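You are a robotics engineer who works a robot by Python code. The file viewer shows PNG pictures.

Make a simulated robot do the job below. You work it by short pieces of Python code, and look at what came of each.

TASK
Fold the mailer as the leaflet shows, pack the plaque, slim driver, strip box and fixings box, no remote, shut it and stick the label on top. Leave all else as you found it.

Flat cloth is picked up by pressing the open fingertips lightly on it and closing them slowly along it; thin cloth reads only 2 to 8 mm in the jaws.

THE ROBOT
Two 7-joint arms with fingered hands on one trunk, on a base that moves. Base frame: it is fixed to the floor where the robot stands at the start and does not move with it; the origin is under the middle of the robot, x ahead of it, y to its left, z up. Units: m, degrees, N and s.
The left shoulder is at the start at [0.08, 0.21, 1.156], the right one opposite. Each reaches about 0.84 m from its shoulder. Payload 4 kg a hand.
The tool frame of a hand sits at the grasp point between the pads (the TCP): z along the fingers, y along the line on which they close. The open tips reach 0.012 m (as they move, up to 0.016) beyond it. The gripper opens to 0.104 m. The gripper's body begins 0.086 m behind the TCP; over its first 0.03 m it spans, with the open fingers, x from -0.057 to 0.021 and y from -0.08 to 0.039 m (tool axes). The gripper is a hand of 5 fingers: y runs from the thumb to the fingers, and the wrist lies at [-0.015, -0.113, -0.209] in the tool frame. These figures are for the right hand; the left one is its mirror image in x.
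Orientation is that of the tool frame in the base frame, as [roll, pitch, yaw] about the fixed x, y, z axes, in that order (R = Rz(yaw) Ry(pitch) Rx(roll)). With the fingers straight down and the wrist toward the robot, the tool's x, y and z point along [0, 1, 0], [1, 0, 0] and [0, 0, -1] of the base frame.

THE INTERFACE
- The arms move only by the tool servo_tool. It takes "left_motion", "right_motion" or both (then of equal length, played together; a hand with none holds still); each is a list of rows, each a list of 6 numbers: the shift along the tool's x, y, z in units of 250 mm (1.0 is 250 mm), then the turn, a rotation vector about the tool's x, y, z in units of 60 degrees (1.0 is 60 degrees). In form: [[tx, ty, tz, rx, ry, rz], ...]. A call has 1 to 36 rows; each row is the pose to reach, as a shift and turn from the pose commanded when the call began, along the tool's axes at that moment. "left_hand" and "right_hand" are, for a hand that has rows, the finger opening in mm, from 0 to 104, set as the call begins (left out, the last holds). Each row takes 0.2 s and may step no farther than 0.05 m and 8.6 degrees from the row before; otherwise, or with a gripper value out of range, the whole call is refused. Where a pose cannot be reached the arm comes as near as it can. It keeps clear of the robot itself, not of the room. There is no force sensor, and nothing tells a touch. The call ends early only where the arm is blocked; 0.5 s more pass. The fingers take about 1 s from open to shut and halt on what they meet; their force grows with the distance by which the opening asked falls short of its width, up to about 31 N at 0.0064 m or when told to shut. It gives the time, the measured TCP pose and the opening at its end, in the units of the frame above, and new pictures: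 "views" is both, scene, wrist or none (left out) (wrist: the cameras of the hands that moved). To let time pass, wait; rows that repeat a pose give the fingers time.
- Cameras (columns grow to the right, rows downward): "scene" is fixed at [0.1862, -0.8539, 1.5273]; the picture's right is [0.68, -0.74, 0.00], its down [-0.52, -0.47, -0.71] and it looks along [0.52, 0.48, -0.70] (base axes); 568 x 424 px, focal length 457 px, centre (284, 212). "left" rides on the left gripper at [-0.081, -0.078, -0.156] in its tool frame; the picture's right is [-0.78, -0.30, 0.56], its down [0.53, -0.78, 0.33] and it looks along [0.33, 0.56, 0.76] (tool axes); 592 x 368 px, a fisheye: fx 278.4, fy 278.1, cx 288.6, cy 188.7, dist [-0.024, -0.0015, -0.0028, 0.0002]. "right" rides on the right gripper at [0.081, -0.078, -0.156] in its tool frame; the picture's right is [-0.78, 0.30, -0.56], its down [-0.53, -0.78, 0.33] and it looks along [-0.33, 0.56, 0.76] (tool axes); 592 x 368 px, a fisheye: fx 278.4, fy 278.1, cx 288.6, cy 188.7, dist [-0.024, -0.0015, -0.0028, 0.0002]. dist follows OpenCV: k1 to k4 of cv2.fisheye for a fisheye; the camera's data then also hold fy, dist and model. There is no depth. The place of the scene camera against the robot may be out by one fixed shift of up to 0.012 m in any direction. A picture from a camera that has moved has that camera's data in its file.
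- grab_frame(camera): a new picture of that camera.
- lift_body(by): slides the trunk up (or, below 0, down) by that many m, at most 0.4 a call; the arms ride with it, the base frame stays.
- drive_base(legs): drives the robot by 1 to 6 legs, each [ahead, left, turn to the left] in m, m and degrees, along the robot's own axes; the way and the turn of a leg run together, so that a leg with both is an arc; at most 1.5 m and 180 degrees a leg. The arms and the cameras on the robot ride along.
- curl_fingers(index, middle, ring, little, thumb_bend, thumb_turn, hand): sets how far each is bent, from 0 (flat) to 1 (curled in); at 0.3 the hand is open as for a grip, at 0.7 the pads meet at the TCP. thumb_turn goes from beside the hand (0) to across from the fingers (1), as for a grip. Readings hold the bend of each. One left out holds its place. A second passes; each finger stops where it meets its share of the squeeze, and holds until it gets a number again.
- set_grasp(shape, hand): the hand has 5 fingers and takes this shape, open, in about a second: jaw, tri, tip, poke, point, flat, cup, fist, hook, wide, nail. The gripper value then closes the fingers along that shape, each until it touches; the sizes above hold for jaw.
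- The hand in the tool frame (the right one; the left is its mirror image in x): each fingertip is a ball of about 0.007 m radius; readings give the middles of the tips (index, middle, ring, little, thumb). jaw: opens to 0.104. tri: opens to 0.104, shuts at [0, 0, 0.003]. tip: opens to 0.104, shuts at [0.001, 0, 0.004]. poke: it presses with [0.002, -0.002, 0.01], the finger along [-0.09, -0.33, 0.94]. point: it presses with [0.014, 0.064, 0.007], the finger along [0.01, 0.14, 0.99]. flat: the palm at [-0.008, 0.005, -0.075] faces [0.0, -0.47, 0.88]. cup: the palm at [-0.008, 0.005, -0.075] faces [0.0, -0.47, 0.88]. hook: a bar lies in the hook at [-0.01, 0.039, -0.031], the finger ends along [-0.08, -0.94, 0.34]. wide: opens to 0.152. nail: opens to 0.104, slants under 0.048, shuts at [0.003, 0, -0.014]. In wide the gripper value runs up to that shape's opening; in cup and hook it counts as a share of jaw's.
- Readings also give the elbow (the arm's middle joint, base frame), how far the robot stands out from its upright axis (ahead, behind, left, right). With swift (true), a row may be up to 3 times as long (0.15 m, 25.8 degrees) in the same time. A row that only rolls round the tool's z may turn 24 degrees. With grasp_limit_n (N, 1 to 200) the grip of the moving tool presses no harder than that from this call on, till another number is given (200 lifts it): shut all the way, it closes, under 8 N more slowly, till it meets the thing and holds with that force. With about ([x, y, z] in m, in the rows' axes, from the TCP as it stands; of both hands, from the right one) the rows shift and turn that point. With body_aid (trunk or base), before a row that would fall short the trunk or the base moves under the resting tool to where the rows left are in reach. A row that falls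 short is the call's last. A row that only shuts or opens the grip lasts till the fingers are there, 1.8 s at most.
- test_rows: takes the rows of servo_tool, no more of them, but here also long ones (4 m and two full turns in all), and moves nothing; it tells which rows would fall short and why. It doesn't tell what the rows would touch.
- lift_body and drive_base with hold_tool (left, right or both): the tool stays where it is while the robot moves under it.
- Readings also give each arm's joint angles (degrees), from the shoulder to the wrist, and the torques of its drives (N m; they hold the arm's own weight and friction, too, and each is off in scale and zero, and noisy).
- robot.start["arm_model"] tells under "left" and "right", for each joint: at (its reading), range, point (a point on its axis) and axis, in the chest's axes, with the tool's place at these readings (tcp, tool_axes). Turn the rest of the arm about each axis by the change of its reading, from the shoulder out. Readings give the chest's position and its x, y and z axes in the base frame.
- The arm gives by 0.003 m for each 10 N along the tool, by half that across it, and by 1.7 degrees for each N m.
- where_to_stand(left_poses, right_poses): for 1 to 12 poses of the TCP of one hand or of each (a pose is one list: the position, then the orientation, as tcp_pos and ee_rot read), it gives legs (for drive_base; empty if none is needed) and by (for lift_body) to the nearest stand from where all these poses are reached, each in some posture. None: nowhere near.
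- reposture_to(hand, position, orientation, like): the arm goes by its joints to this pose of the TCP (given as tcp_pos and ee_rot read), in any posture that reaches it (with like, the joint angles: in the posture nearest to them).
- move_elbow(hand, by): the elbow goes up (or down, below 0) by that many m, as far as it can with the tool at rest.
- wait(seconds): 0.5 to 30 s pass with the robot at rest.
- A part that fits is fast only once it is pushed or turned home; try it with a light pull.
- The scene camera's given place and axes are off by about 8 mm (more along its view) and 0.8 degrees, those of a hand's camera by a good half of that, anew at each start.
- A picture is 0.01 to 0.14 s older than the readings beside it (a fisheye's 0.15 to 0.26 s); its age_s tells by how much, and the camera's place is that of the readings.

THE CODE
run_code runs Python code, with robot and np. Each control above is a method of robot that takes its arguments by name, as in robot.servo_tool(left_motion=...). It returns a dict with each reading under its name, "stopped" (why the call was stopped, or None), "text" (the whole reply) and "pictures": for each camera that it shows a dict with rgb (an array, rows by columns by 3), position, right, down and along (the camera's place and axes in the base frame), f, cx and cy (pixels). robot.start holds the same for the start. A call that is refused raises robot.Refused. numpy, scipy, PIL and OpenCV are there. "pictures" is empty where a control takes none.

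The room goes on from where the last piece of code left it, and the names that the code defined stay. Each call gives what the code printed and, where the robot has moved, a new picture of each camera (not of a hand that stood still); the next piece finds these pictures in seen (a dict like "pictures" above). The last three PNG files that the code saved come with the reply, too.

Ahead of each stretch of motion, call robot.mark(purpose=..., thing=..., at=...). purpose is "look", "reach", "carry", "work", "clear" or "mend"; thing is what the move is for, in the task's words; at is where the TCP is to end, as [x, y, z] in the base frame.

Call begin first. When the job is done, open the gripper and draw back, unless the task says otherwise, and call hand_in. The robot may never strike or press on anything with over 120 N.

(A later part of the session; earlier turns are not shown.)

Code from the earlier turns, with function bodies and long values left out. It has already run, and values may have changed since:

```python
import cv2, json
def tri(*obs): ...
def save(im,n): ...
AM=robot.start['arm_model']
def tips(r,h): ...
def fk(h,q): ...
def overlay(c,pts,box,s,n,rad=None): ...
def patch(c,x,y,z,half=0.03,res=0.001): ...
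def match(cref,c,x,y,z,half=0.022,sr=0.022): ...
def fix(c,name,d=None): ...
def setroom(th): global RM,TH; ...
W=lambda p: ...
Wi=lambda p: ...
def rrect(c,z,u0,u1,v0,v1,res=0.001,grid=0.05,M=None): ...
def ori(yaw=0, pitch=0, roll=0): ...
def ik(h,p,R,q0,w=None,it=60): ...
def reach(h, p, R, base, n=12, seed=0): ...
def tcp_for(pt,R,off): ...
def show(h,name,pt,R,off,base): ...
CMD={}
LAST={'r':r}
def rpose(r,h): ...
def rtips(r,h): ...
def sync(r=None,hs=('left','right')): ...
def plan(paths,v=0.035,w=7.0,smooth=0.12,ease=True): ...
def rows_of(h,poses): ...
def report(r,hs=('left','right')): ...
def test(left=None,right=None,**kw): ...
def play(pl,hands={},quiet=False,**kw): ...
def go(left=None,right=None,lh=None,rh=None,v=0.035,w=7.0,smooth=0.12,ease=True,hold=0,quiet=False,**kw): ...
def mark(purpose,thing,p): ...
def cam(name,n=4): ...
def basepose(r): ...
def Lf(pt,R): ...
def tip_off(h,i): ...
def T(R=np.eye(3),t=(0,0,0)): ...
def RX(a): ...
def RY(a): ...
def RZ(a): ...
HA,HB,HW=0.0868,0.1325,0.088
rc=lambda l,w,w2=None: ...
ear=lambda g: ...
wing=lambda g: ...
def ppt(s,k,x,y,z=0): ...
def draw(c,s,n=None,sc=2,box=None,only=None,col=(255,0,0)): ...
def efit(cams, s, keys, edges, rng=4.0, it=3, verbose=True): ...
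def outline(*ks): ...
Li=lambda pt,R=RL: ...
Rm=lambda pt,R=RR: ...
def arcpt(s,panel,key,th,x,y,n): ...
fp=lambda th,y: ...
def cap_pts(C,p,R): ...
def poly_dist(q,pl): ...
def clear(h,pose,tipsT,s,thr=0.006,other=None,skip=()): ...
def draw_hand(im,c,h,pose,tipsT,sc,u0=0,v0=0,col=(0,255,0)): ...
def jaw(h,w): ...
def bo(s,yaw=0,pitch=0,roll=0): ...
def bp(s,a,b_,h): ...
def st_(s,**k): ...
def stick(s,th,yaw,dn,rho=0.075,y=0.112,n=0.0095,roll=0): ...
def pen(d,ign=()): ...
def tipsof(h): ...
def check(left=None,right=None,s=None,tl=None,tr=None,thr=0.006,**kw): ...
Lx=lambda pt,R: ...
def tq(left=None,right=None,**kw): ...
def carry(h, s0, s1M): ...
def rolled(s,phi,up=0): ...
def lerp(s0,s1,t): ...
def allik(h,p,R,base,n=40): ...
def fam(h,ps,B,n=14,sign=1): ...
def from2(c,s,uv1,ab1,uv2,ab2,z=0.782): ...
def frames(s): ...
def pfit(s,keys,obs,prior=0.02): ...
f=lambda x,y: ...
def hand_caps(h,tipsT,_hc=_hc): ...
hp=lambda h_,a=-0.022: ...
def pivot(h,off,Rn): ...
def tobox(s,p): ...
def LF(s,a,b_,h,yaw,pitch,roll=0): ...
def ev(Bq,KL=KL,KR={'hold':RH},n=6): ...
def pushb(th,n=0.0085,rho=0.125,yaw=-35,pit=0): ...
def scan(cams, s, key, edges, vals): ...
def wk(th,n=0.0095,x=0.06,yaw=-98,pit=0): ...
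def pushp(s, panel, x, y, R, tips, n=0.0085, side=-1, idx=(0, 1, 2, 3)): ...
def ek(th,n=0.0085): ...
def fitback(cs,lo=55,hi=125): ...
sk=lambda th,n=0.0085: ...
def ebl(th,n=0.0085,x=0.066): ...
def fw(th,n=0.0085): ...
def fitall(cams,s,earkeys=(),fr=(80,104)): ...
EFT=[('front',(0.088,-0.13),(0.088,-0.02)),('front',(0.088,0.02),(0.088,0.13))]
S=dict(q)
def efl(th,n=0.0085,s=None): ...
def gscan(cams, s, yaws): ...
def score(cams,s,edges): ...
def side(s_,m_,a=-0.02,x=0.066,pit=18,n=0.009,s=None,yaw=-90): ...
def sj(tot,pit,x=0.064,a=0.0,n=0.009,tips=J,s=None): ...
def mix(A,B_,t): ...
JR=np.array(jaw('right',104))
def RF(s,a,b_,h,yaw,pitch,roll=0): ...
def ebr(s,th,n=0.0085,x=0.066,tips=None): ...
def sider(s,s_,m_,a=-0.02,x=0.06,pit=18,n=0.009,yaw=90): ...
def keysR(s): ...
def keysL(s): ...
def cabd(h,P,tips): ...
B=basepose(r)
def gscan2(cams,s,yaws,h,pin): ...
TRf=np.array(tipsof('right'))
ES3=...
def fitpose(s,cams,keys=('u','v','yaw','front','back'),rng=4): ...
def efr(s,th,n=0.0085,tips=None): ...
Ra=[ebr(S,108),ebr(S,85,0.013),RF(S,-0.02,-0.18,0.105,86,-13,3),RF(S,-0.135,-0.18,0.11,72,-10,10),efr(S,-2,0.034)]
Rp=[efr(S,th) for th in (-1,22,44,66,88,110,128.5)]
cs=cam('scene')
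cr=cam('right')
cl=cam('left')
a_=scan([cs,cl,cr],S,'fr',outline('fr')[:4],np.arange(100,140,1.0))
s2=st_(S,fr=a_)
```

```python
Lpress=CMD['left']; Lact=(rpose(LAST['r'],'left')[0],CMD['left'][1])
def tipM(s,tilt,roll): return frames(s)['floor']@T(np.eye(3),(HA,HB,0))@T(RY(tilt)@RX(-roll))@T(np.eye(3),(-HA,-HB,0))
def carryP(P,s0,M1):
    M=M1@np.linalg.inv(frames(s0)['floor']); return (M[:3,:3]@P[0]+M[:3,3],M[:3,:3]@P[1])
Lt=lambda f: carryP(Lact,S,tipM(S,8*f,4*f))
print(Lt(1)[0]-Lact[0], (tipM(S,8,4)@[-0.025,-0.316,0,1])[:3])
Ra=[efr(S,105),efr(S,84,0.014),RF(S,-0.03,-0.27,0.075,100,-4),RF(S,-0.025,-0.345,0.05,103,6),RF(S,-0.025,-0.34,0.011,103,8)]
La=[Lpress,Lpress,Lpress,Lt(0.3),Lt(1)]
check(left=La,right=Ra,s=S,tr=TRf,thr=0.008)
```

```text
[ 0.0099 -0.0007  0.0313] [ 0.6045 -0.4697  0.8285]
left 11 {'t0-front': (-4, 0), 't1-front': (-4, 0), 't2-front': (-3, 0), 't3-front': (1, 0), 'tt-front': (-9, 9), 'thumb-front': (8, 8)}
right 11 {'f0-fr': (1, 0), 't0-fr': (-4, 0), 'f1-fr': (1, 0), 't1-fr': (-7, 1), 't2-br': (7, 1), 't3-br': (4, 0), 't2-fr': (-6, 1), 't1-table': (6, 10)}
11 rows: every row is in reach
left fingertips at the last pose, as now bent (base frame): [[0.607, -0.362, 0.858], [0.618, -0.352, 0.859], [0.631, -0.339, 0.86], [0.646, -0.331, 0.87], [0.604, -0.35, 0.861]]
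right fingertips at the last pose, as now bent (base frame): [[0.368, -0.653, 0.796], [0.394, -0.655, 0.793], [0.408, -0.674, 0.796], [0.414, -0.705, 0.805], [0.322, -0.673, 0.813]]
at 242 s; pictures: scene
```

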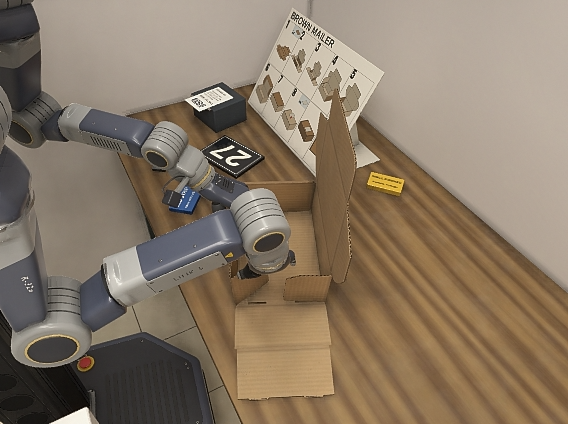

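```python
mark('reach','right side panel of the mailer',Ra[-1][0])
r=go(left=La,right=Ra,v=[0.035,0.035,0.04,0.03,0.012],views='both')
cs=cam('scene'); cr=cam('right'); cl=cam('left')
save(cv2.resize(cr['rgb'],None,fx=2,fy=2,interpolation=cv2.INTER_CUBIC),'b.png'); save(cv2.resize(cl['rgb'],None,fx=2,fy=2,interpolation=cv2.INTER_CUBIC),'c.png')
```

```text
t 245.8 stopped: None
  left tcp [ 0.6944 -0.1384  0.8609] err mm [-0.4 -1.3  0.5] rot [-0.1 -0.1  0.1] w 0.0 elb [0.4  0.11 1.01] q [-62.0, -3.0, 35.7, 101.5, 3.4, -68.1, 6.6] tq [0.68, 2.83, -0.23, 4.31, -0.04, 0.58, 0.03]
  right tcp [ 0.555  -0.5882  0.7579] err mm [-1.4 -0.5 -1.4] rot [-0.1 -0.3  0.1] w 0.0 elb [ 0.43 -0.47  1.06] q [50.2, 37.4, 14.1, 27.5, 15.1, -102.5, -148.5] tq [0.35, 10.74, -0.03, 3.97, 0.47, -0.9, 0.06]
at 246 s; pictures: scene, right, left, b.png, c.png
```

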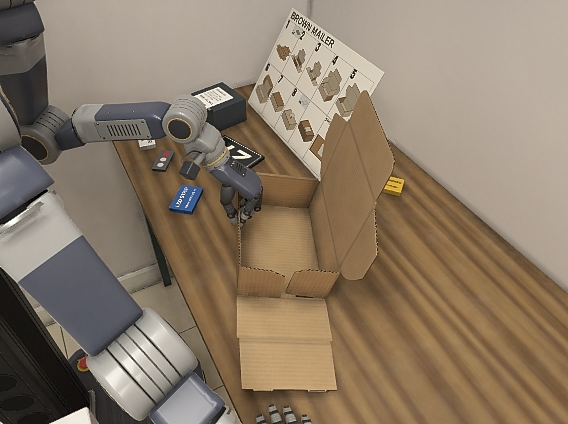

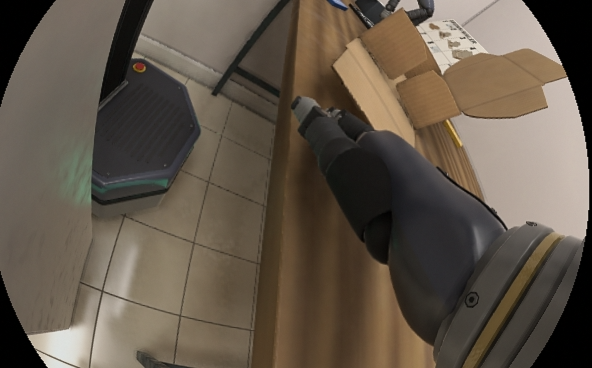

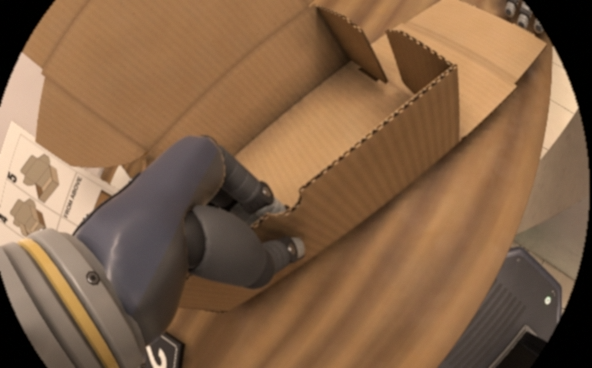

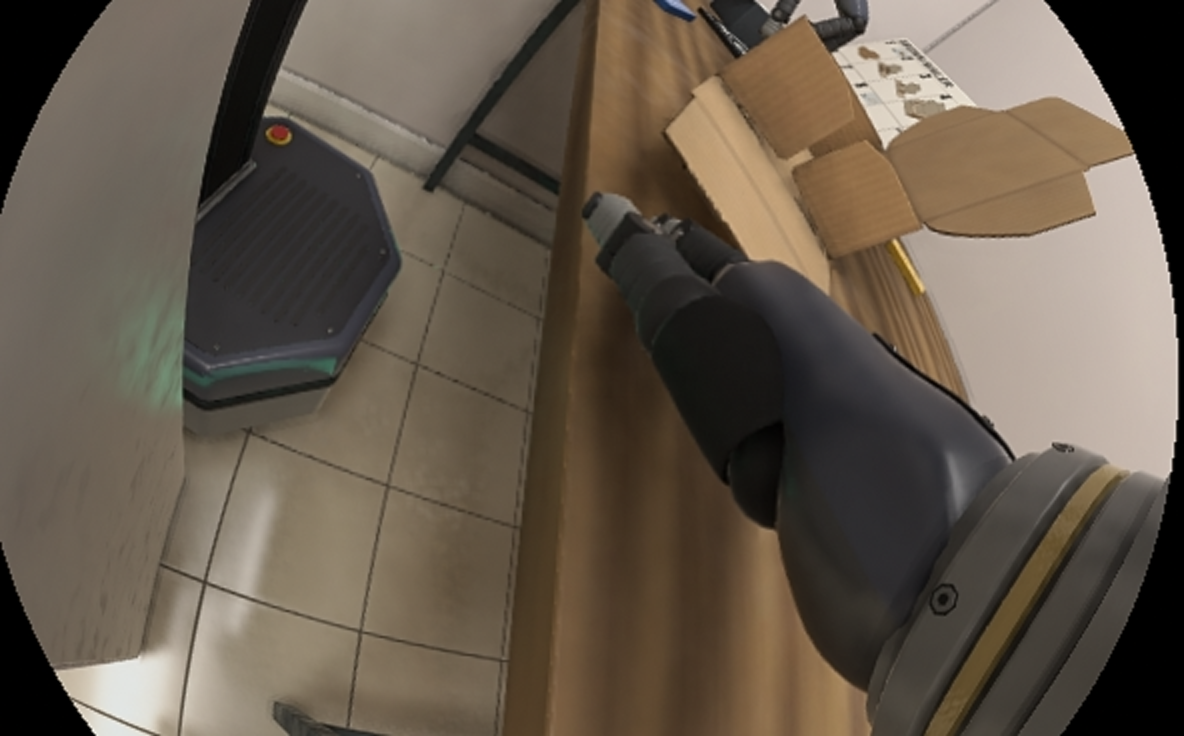

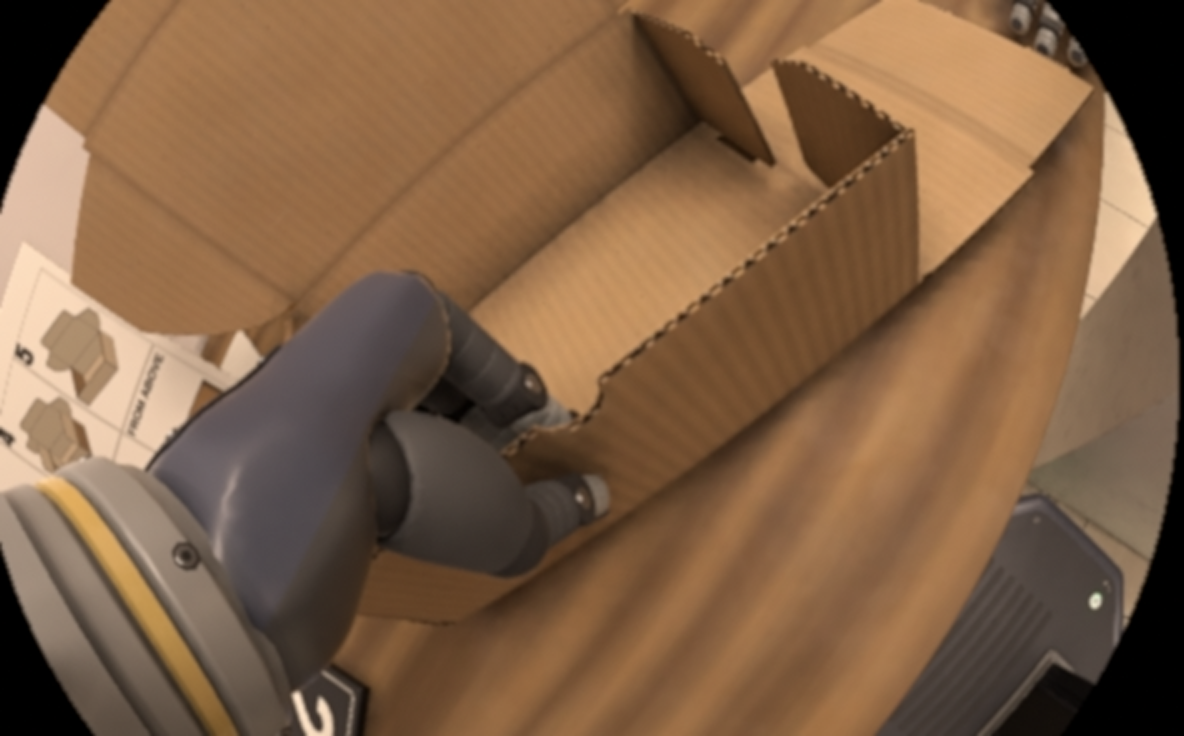

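```python
p,e=tri((cs,(243,389)),(cr,(333,66)),(cl,(546,45))); print(Wi(p),e,tobox(S,Wi(p)))
S1=st_(S,tilt=-8,roll=-4,z=0.782+0.0868*np.sin(np.radians(8))+0.265*np.sin(np.radians(4)),fr=86)
ED=outline('tuck')+outline('wr')[2:]+outline('wl')[2:]+EFT+outline('ir')[:3]+outline('br')[:4]+outline('fr')[:4]
draw(cs,S1,'a.png',2); draw(cr,S1,'b.png',2); draw(cl,S1,'c.png',2)
print(ES3,EFT)
```

```text
[ 0.5582 -0.4427  0.8123] [0.00235991637358188, 0.0026080161922645228, 0.0013420479628826452] [-0.0729 -0.3098  0.0303]
[('front', (0, -0.05), (0, 0.13)), ('back', (0, -0.13), (0, 0.1)), ('ir', (0, 0.084), (0.087, 0.081)), ('ir', (0, -0.084), (0.087, -0.081)), ('sl', (0.0895, -0.08), (0.0895, 0.08))] [('front', (0.088, -0.13), (0.088, -0.02)), ('front', (0.088, 0.02), (0.088, 0.13))]
at 246 s; pictures: a.png, b.png, c.png
```

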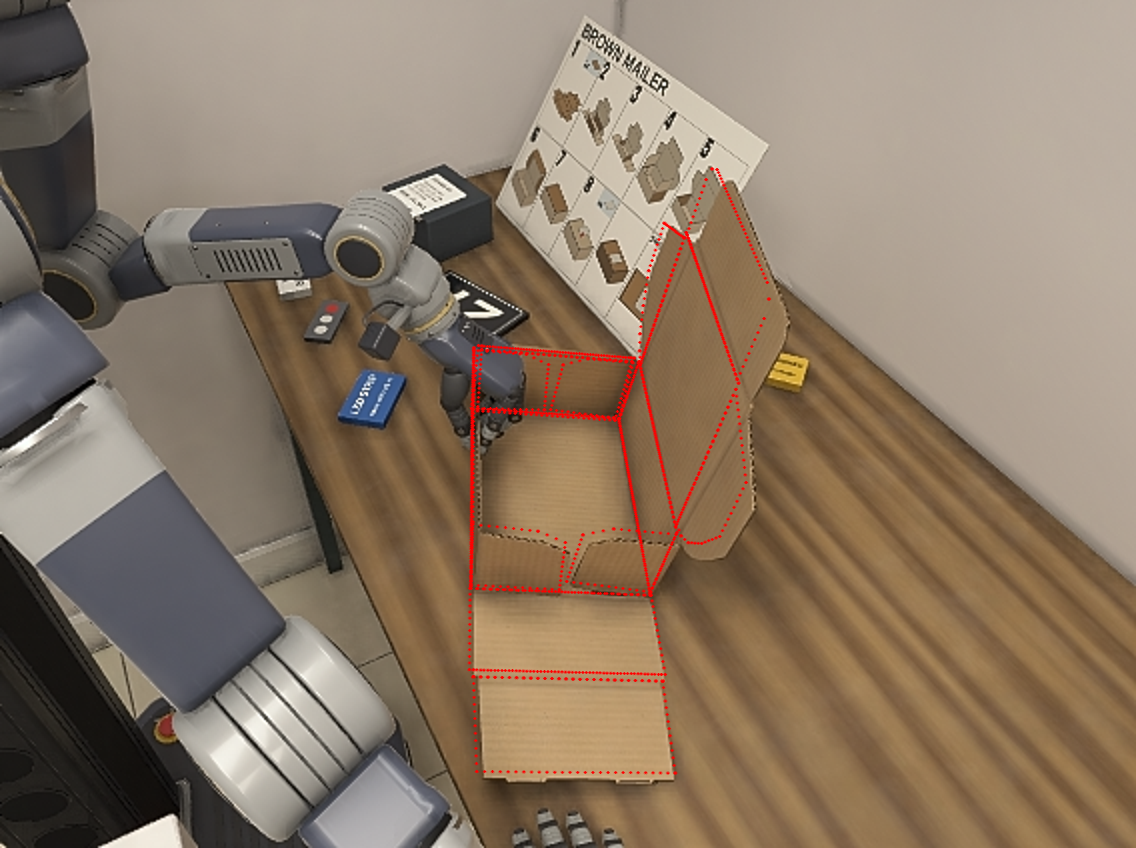

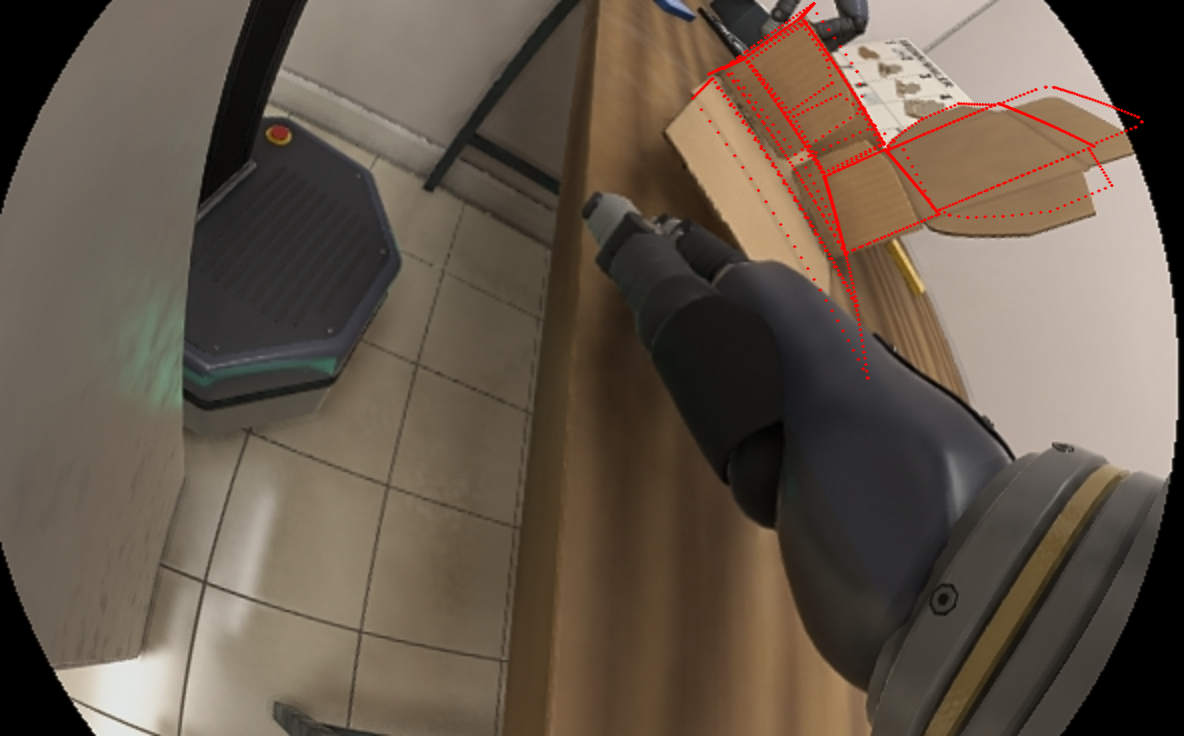

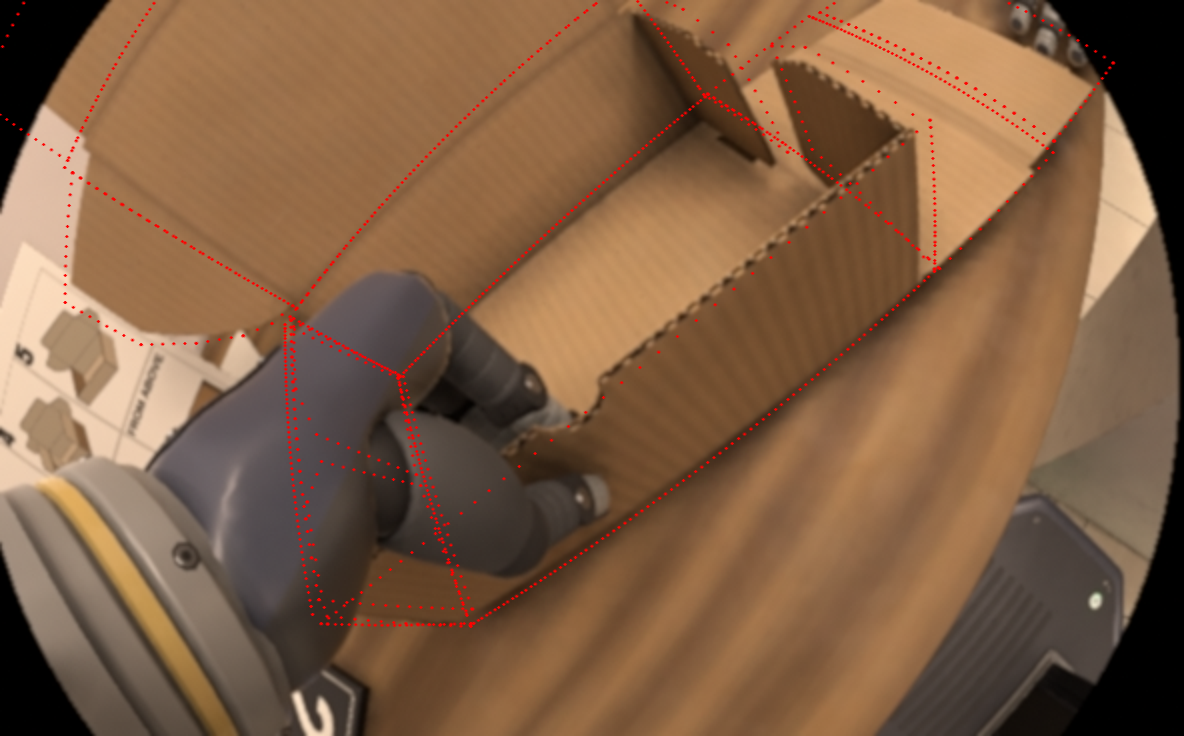

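```python
Lt2=carryP(Lact,S,tipM(S,10.5,4))
Ra=[RF(S,-0.038,-0.328,0.008,103,8),RF(S,-0.038,-0.288,0.009,100,10)]
Rb=[sider(S,6,5,-0.03,0.058,14,yaw=97),sider(S,10,7,-0.025,0.058,16,yaw=95)]
for P in Ra+Rb: print(round(cabd('right',P,TRf),3),clear('right',P,TRf,None,0.008))
print(tq(left=[Lt2,Lt2,Lact,Lpress],right=Ra+Rb)[:2])
mark('reach','right side panel of the mailer',Rb[-1][0])
r=go(left=[Lt2,Lt2,Lt(0.25),Lpress],right=Ra+Rb,v=[0.015,0.02,0.015,0.012],views='both')
cs=cam('scene'); cr=cam('right'); cl=cam('left')
s2=st_(S,sr=10,mr=7,ir=7)
draw(cs,s2,'a.png',2); draw(cr,s2,'b.png',2); draw(cl,s2,'c.png',2)
```

```text
0.066 {'t0-table': 7, 't1-table': 3, 't2-table': 6}
0.072 {'t0-table': 8, 't1-table': 4, 't2-table': 7}
0.068 {}
0.066 {}
(5, 'every row is in reach')
t 247.9 stopped: None
  left tcp [ 0.6839 -0.1376  0.8286] err mm [ 0.3 -2.2 10.6] rot [-0.9 -0.5  0.1] w 0.0 elb [0.39 0.17 1.02] q [-67.8, -12.6, 30.1, 99.3, -6.2, -51.2, 21.0] tq [-0.95, -1.63, -1.6, -1.2, 0.93, -0.9, -0.12]
  right tcp [ 0.5668 -0.5263  0.7672] err mm [-1.9 -0.2 -0.1] rot [-0.2 -0.3  0. ] w 0.0 elb [ 0.43 -0.42  1.04] q [44.7, 27.4, 19.8, 40.7, 24.2, -108.1, -140.3] tq [-0.04, 9.71, -0.22, 4.65, 0.85, -1.12, 0.09]
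at 248 s; pictures: scene, right, left, a.png, b.png, c.png
```

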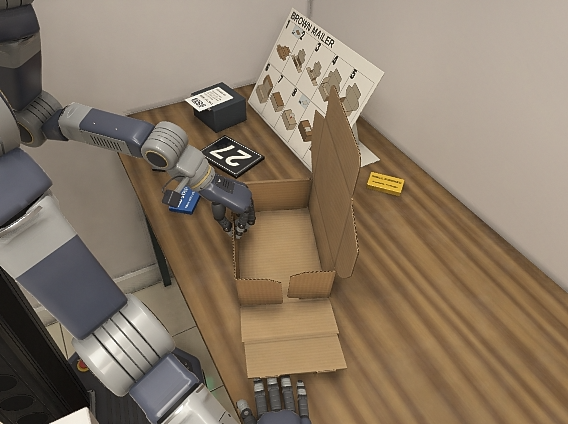

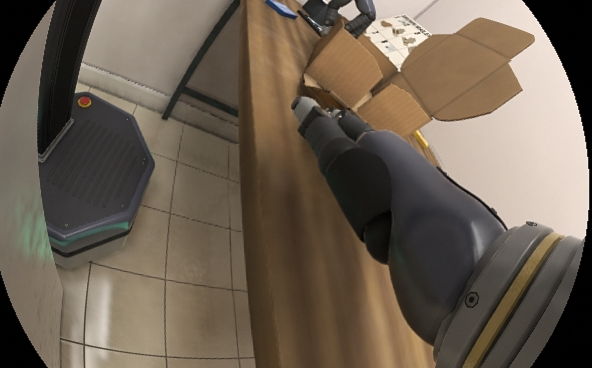

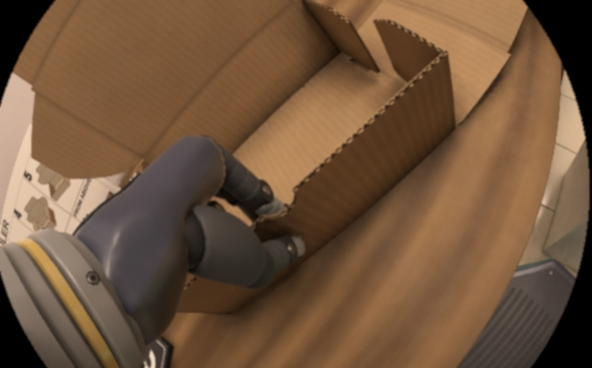

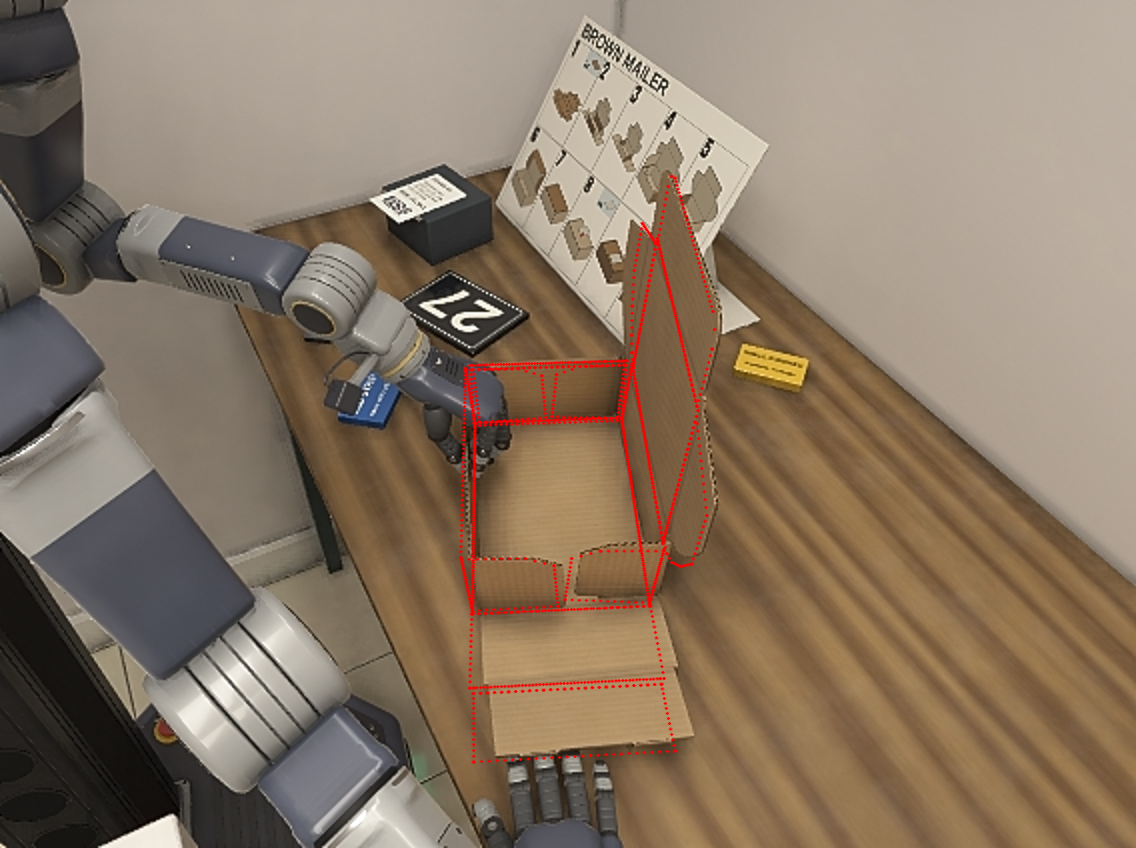

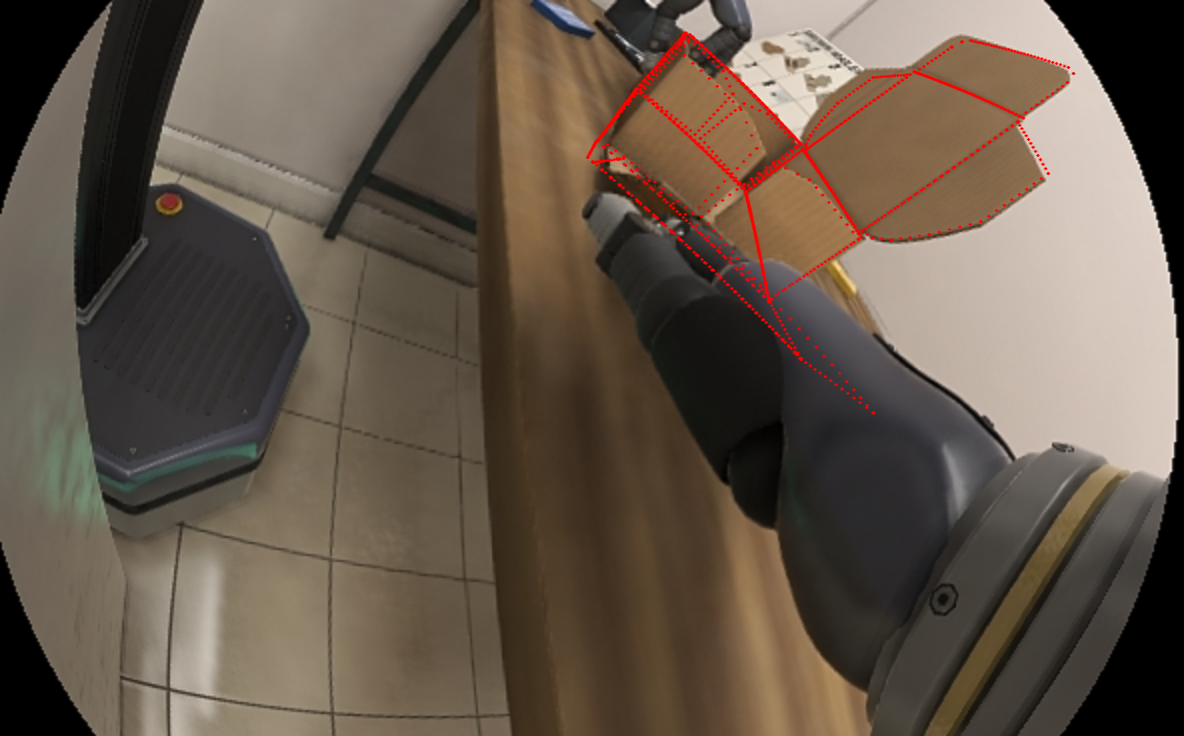

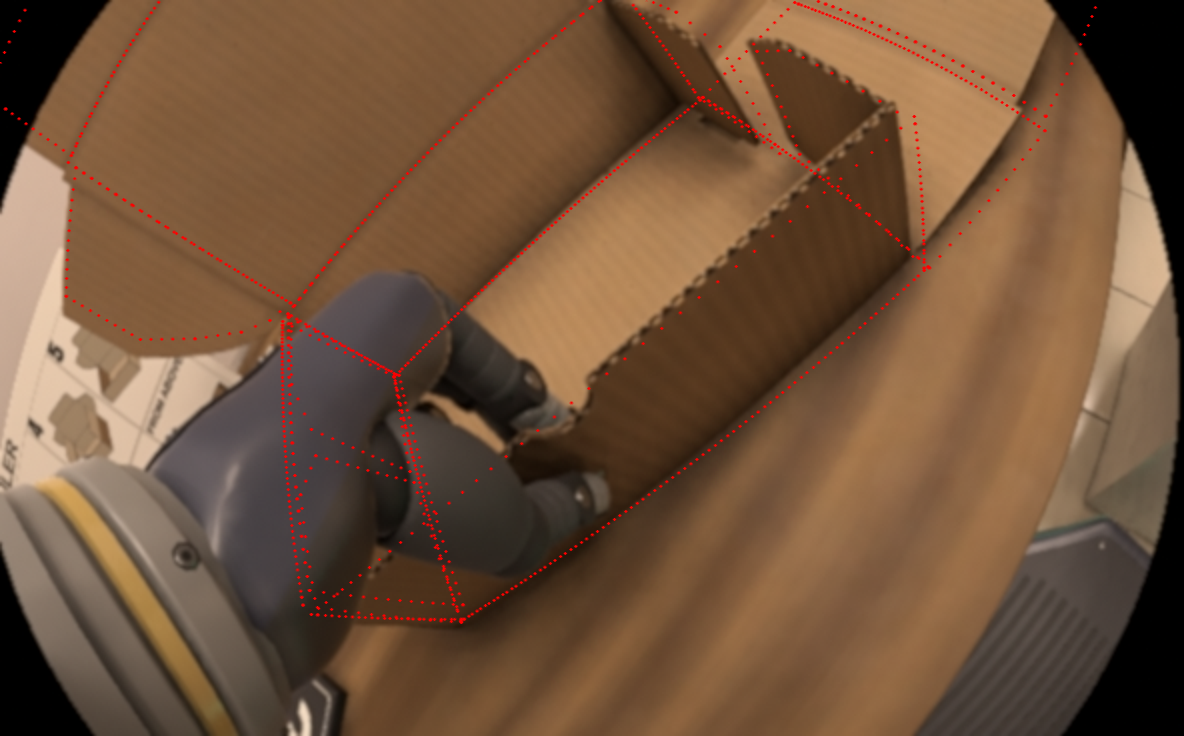

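```python
s2=st_(S,sr=10,mr=7,ir=7,yaw=-22.5,u=S['u']+0.0005,v=S['v']+0.003)
ED=ES3+outline('tuck')+outline('wr')[2:]+outline('wl')[2:]+EFT+outline('ir')[1:2]+outline('br')[2:4]+outline('fr')[2:4]+[('sr',(0,-0.0875),(0.0895,-0.0875)),('sr',(0,0.0875),(0.0895,0.0875))]
for i in range(2): s2=efit([cs,cr,cl],s2,['u','v','yaw','front','back','sr','mr','br','fr'],ED,rng=4,it=4)
draw(cs,s2,'a.png',2); draw(cr,s2,'b.png',2); draw(cl,s2,'c.png',2)
print(tobox(s2,rpose(r,'left')[0]))
```

```text
{'u': 0.7573, 'v': -0.1888, 'yaw': -21.7603, 'front': 85.5467, 'back': 85.6816, 'sr': 13.0821, 'mr': 3.0485, 'br': 93.36, 'fr': 86.0657} n 955 med 0.49
{'u': 0.7574, 'v': -0.1888, 'yaw': -21.77, 'front': 85.4671, 'back': 85.7082, 'sr': 13.0105, 'mr': 3.2831, 'br': 93.4865, 'fr': 83.4127} n 966 med 0.5
[-0.0872  0.0203  0.0466]
at 248 s; pictures: a.png, b.png, c.png
```

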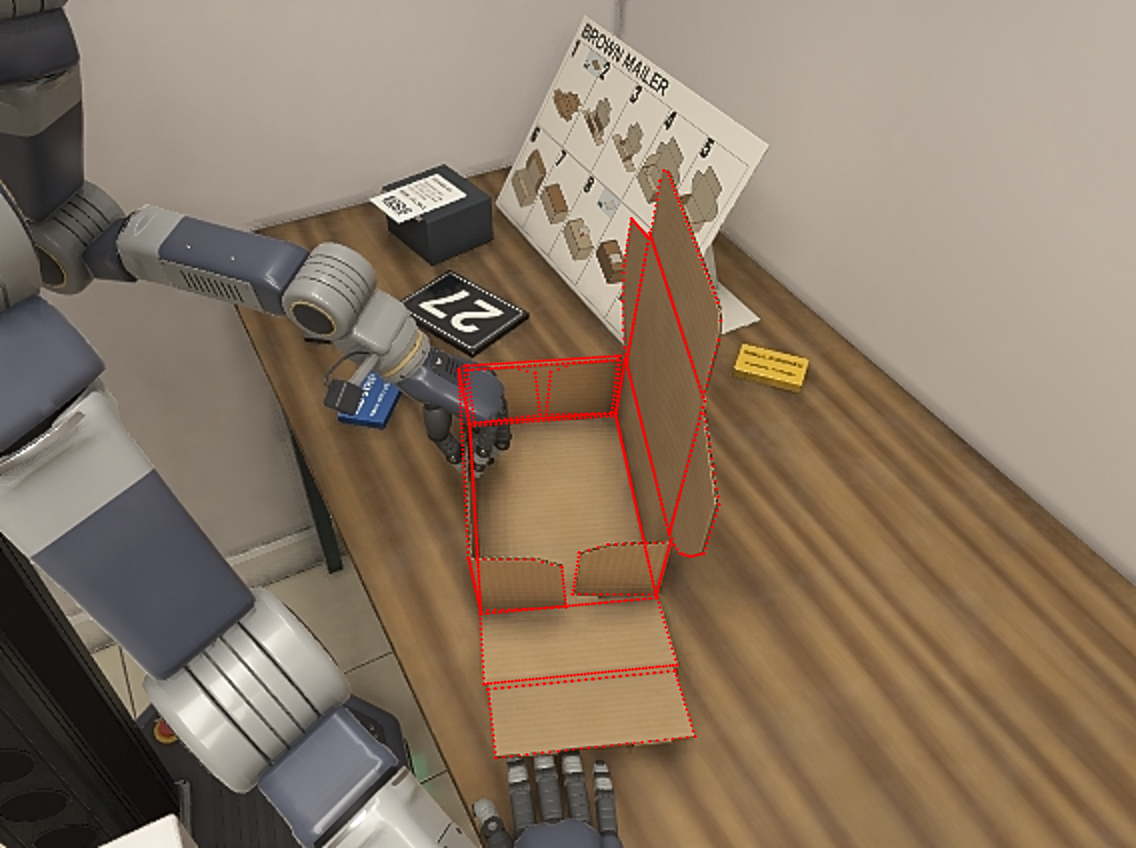

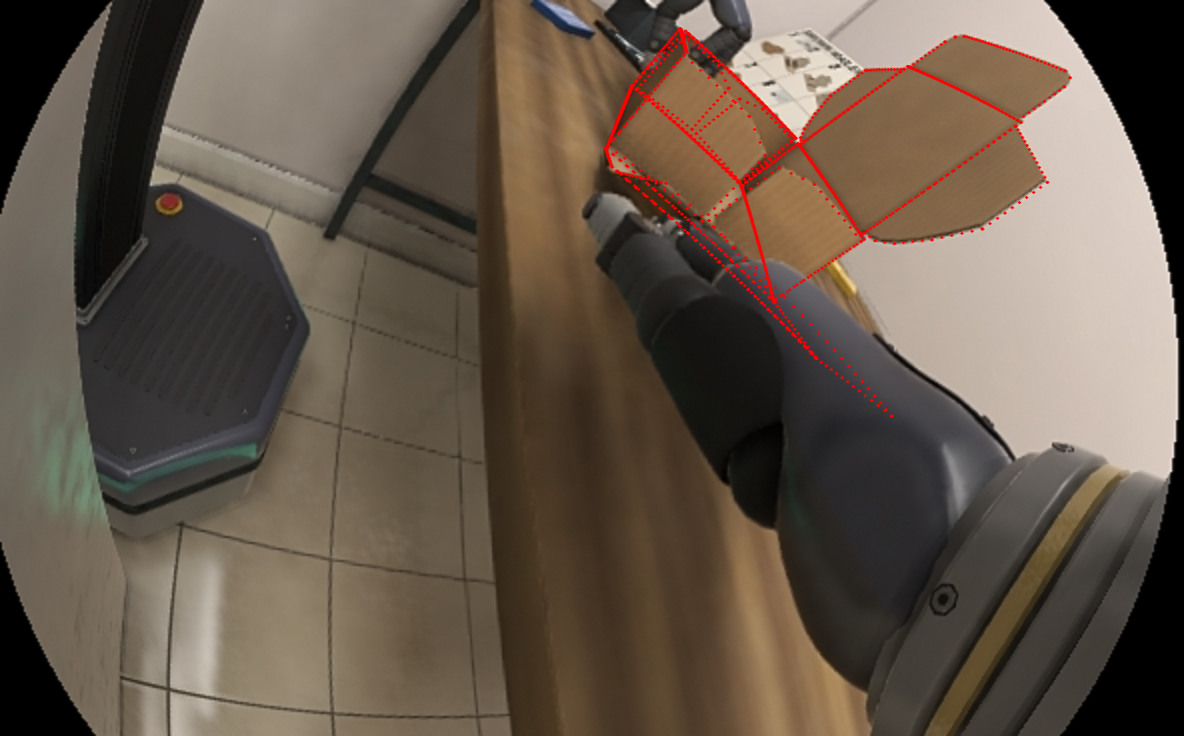

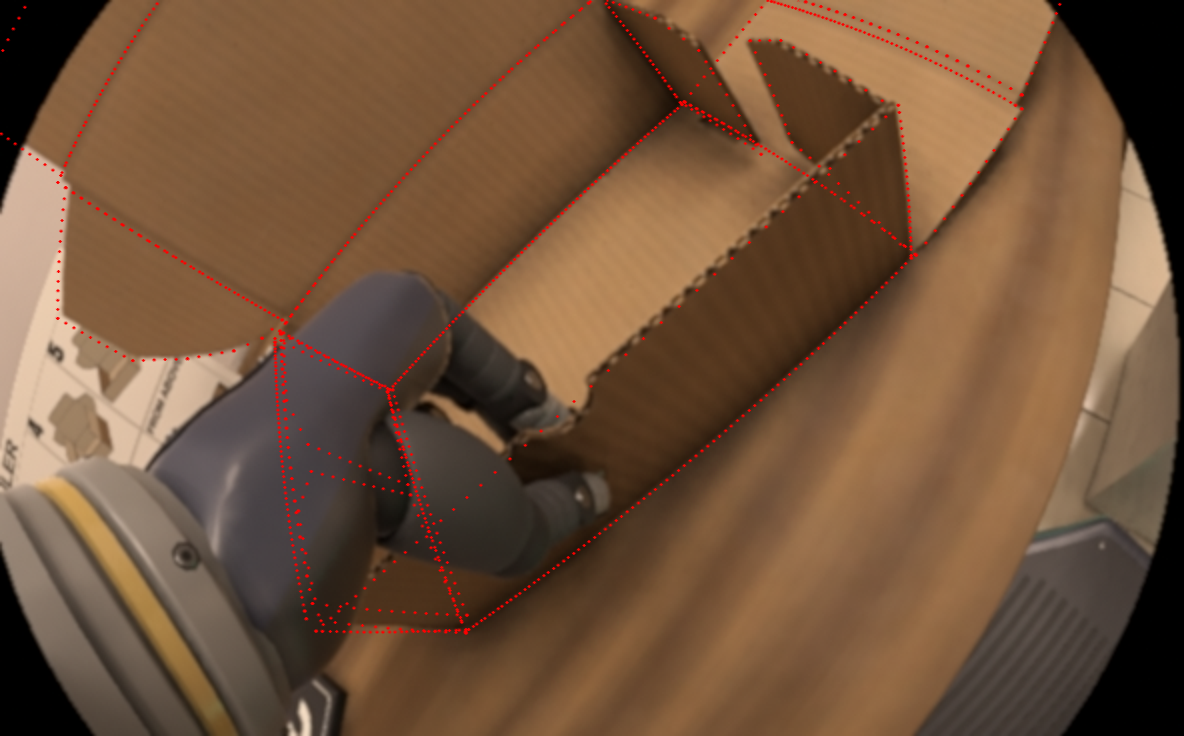

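```python
S=st_(s2,sr=0,mr=0,ir=0)
def sjr(tot,pit,x=0.064,a=0.0,n=0.009,tips=JR,s=None,yaw=90):
    m_=min(90,tot*0.6); s2=st_(s or S,sr=90,mr=m_,ir=tot-m_,fr=90,br=90); R=bo(s2,yaw,pit); return (tcp_for(ppt(s2,'ir',x,a,-n),R,tips[1]),R),s2
arc=[(18,8,-0.02),(35,11,-0.012),(55,11,-0.01),(75,11,-0.01),(90,13,-0.01),(90,20,-0.01),(90,27,-0.01)]
Ra=[sider(S,s_,m_,a,0.058,18) for s_,m_,a in arc]
TL=tipsof('left')
for P,(s_,m_,a) in zip(Ra,arc):
    print(s_,m_,tobox(S,P[0]).round(3),round(cabd('right',P,TRf),3),clear('right',P,TRf,st_(S,sr=s_,mr=m_,ir=m_),0.01,other=('left',CMD['left'],TL)))
Rr=[]
for tot,pit,x in ((62,20,.05),(80,18,.064),(100,12,.066),(115,6,.066),(130,0,.066)):
    P,s3=sjr(tot,pit,x); Rr.append(P); print(tot,tobox(S,P[0]).round(3),clear('right',P,JR,s3,0.01,other=('left',CMD['left'],TL)))
Pend=(bp(S,-0.006,-0.1225,0.0195),bo(S,90,0))
print(tq(right=Ra)[:2]); print(tq(right=Ra+Rr+[Pend])[:2]); print(AM['right']['range'])
```

```text
18 8 [-0.032 -0.372  0.005] 0.083 {'t0-ir': 3, 't1-ir': -1, 't2-ir': 2}
35 11 [-0.024 -0.345  0.049] 0.102 {'t0-ir': 7, 't1-ir': 0, 't2-ir': 5}
55 11 [-0.022 -0.303  0.083] 0.127 {'t0-ir': 9, 't1-ir': -1, 't2-ir': 7}
75 11 [-0.022 -0.253  0.101] 0.151 {'t1-ir': 0, 't2-ir': 8}
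90 13 [-0.022 -0.208  0.101] 0.167 {'t1-ir': 0, 't2-ir': 8}
90 20 [-0.022 -0.194  0.095] 0.169 {'t0-ir': 10, 't1-ir': -1, 't2-ir': 8}
90 27 [-0.022 -0.182  0.086] 0.171 {'t0-ir': 8, 't1-ir': -1, 't2-ir': 6}
62 [-0.011 -0.145  0.11 ] {'t0-ir': 0, 't1-ir': 0, 't2-ir': 3}
80 [-0.011 -0.123  0.1  ] {'t0-ir': 0, 't1-ir': 0, 't2-ir': 4}
100 [-0.011 -0.118  0.082] {'t0-ir': 0, 't1-ir': 0, 't2-ir': 4}
115 [-0.011 -0.121  0.07 ] {'t0-ir': 0, 't1-ir': -1, 't2-ir': 3}
130 [-0.011 -0.128  0.059] {'t0-ir': 0, 't1-ir': -1, 't2-ir': 3}
(9, 'every row is in reach')
(15, 'every row is in reach')
[[-107.0, 107.0], [-66.0, 124.0], [-147.0, 147.0], [2.0, 147.0], [-164.0, 164.0], [-115.0, 115.0], [-172.0, 172.0]]
at 248 s; pictures: scene
```

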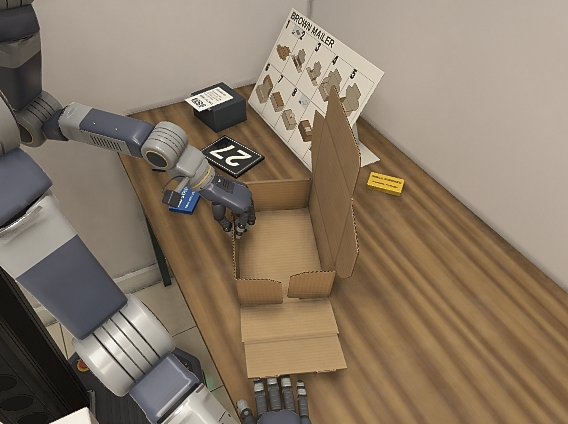

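```python
mark('work','right side wall of the mailer',Ra[-1][0])
r=go(right=Ra,v=0.028,views='both')
cs=cam('scene'); cr=cam('right'); cl=cam('left')
s2=st_(S,sr=90,mr=27,ir=27,fr=90)
draw(cs,s2,'a.png',2); draw(cr,s2,'b.png',2); draw(cl,s2,'c.png',2)
```

```text
t 250.6 stopped: None
  left tcp [ 0.6841 -0.1375  0.8287] err mm [ 0.5 -2.1 10.7] rot [-0.9 -0.5  0.1] w 0.0 elb [0.39 0.17 1.02] q [-67.8, -12.6, 30.1, 99.2, -6.3, -51.1, 21.1] tq [-1.24, -1.75, -1.88, -1.2, 0.87, -0.89, -0.11]
  right tcp [ 0.6679 -0.3497  0.8687] err mm [-1.7  0.4  0.5] rot [ 0.4 -0.4 -0. ] w 0.0 elb [ 0.38 -0.34  1.01] q [19.0, 9.5, 7.2, 80.2, 53.4, -101.4, -98.6] tq [-0.14, 5.43, -0.52, 4.9, 1.23, -0.29, -0.02]
at 251 s; pictures: scene, right, a.png, b.png, c.png
```

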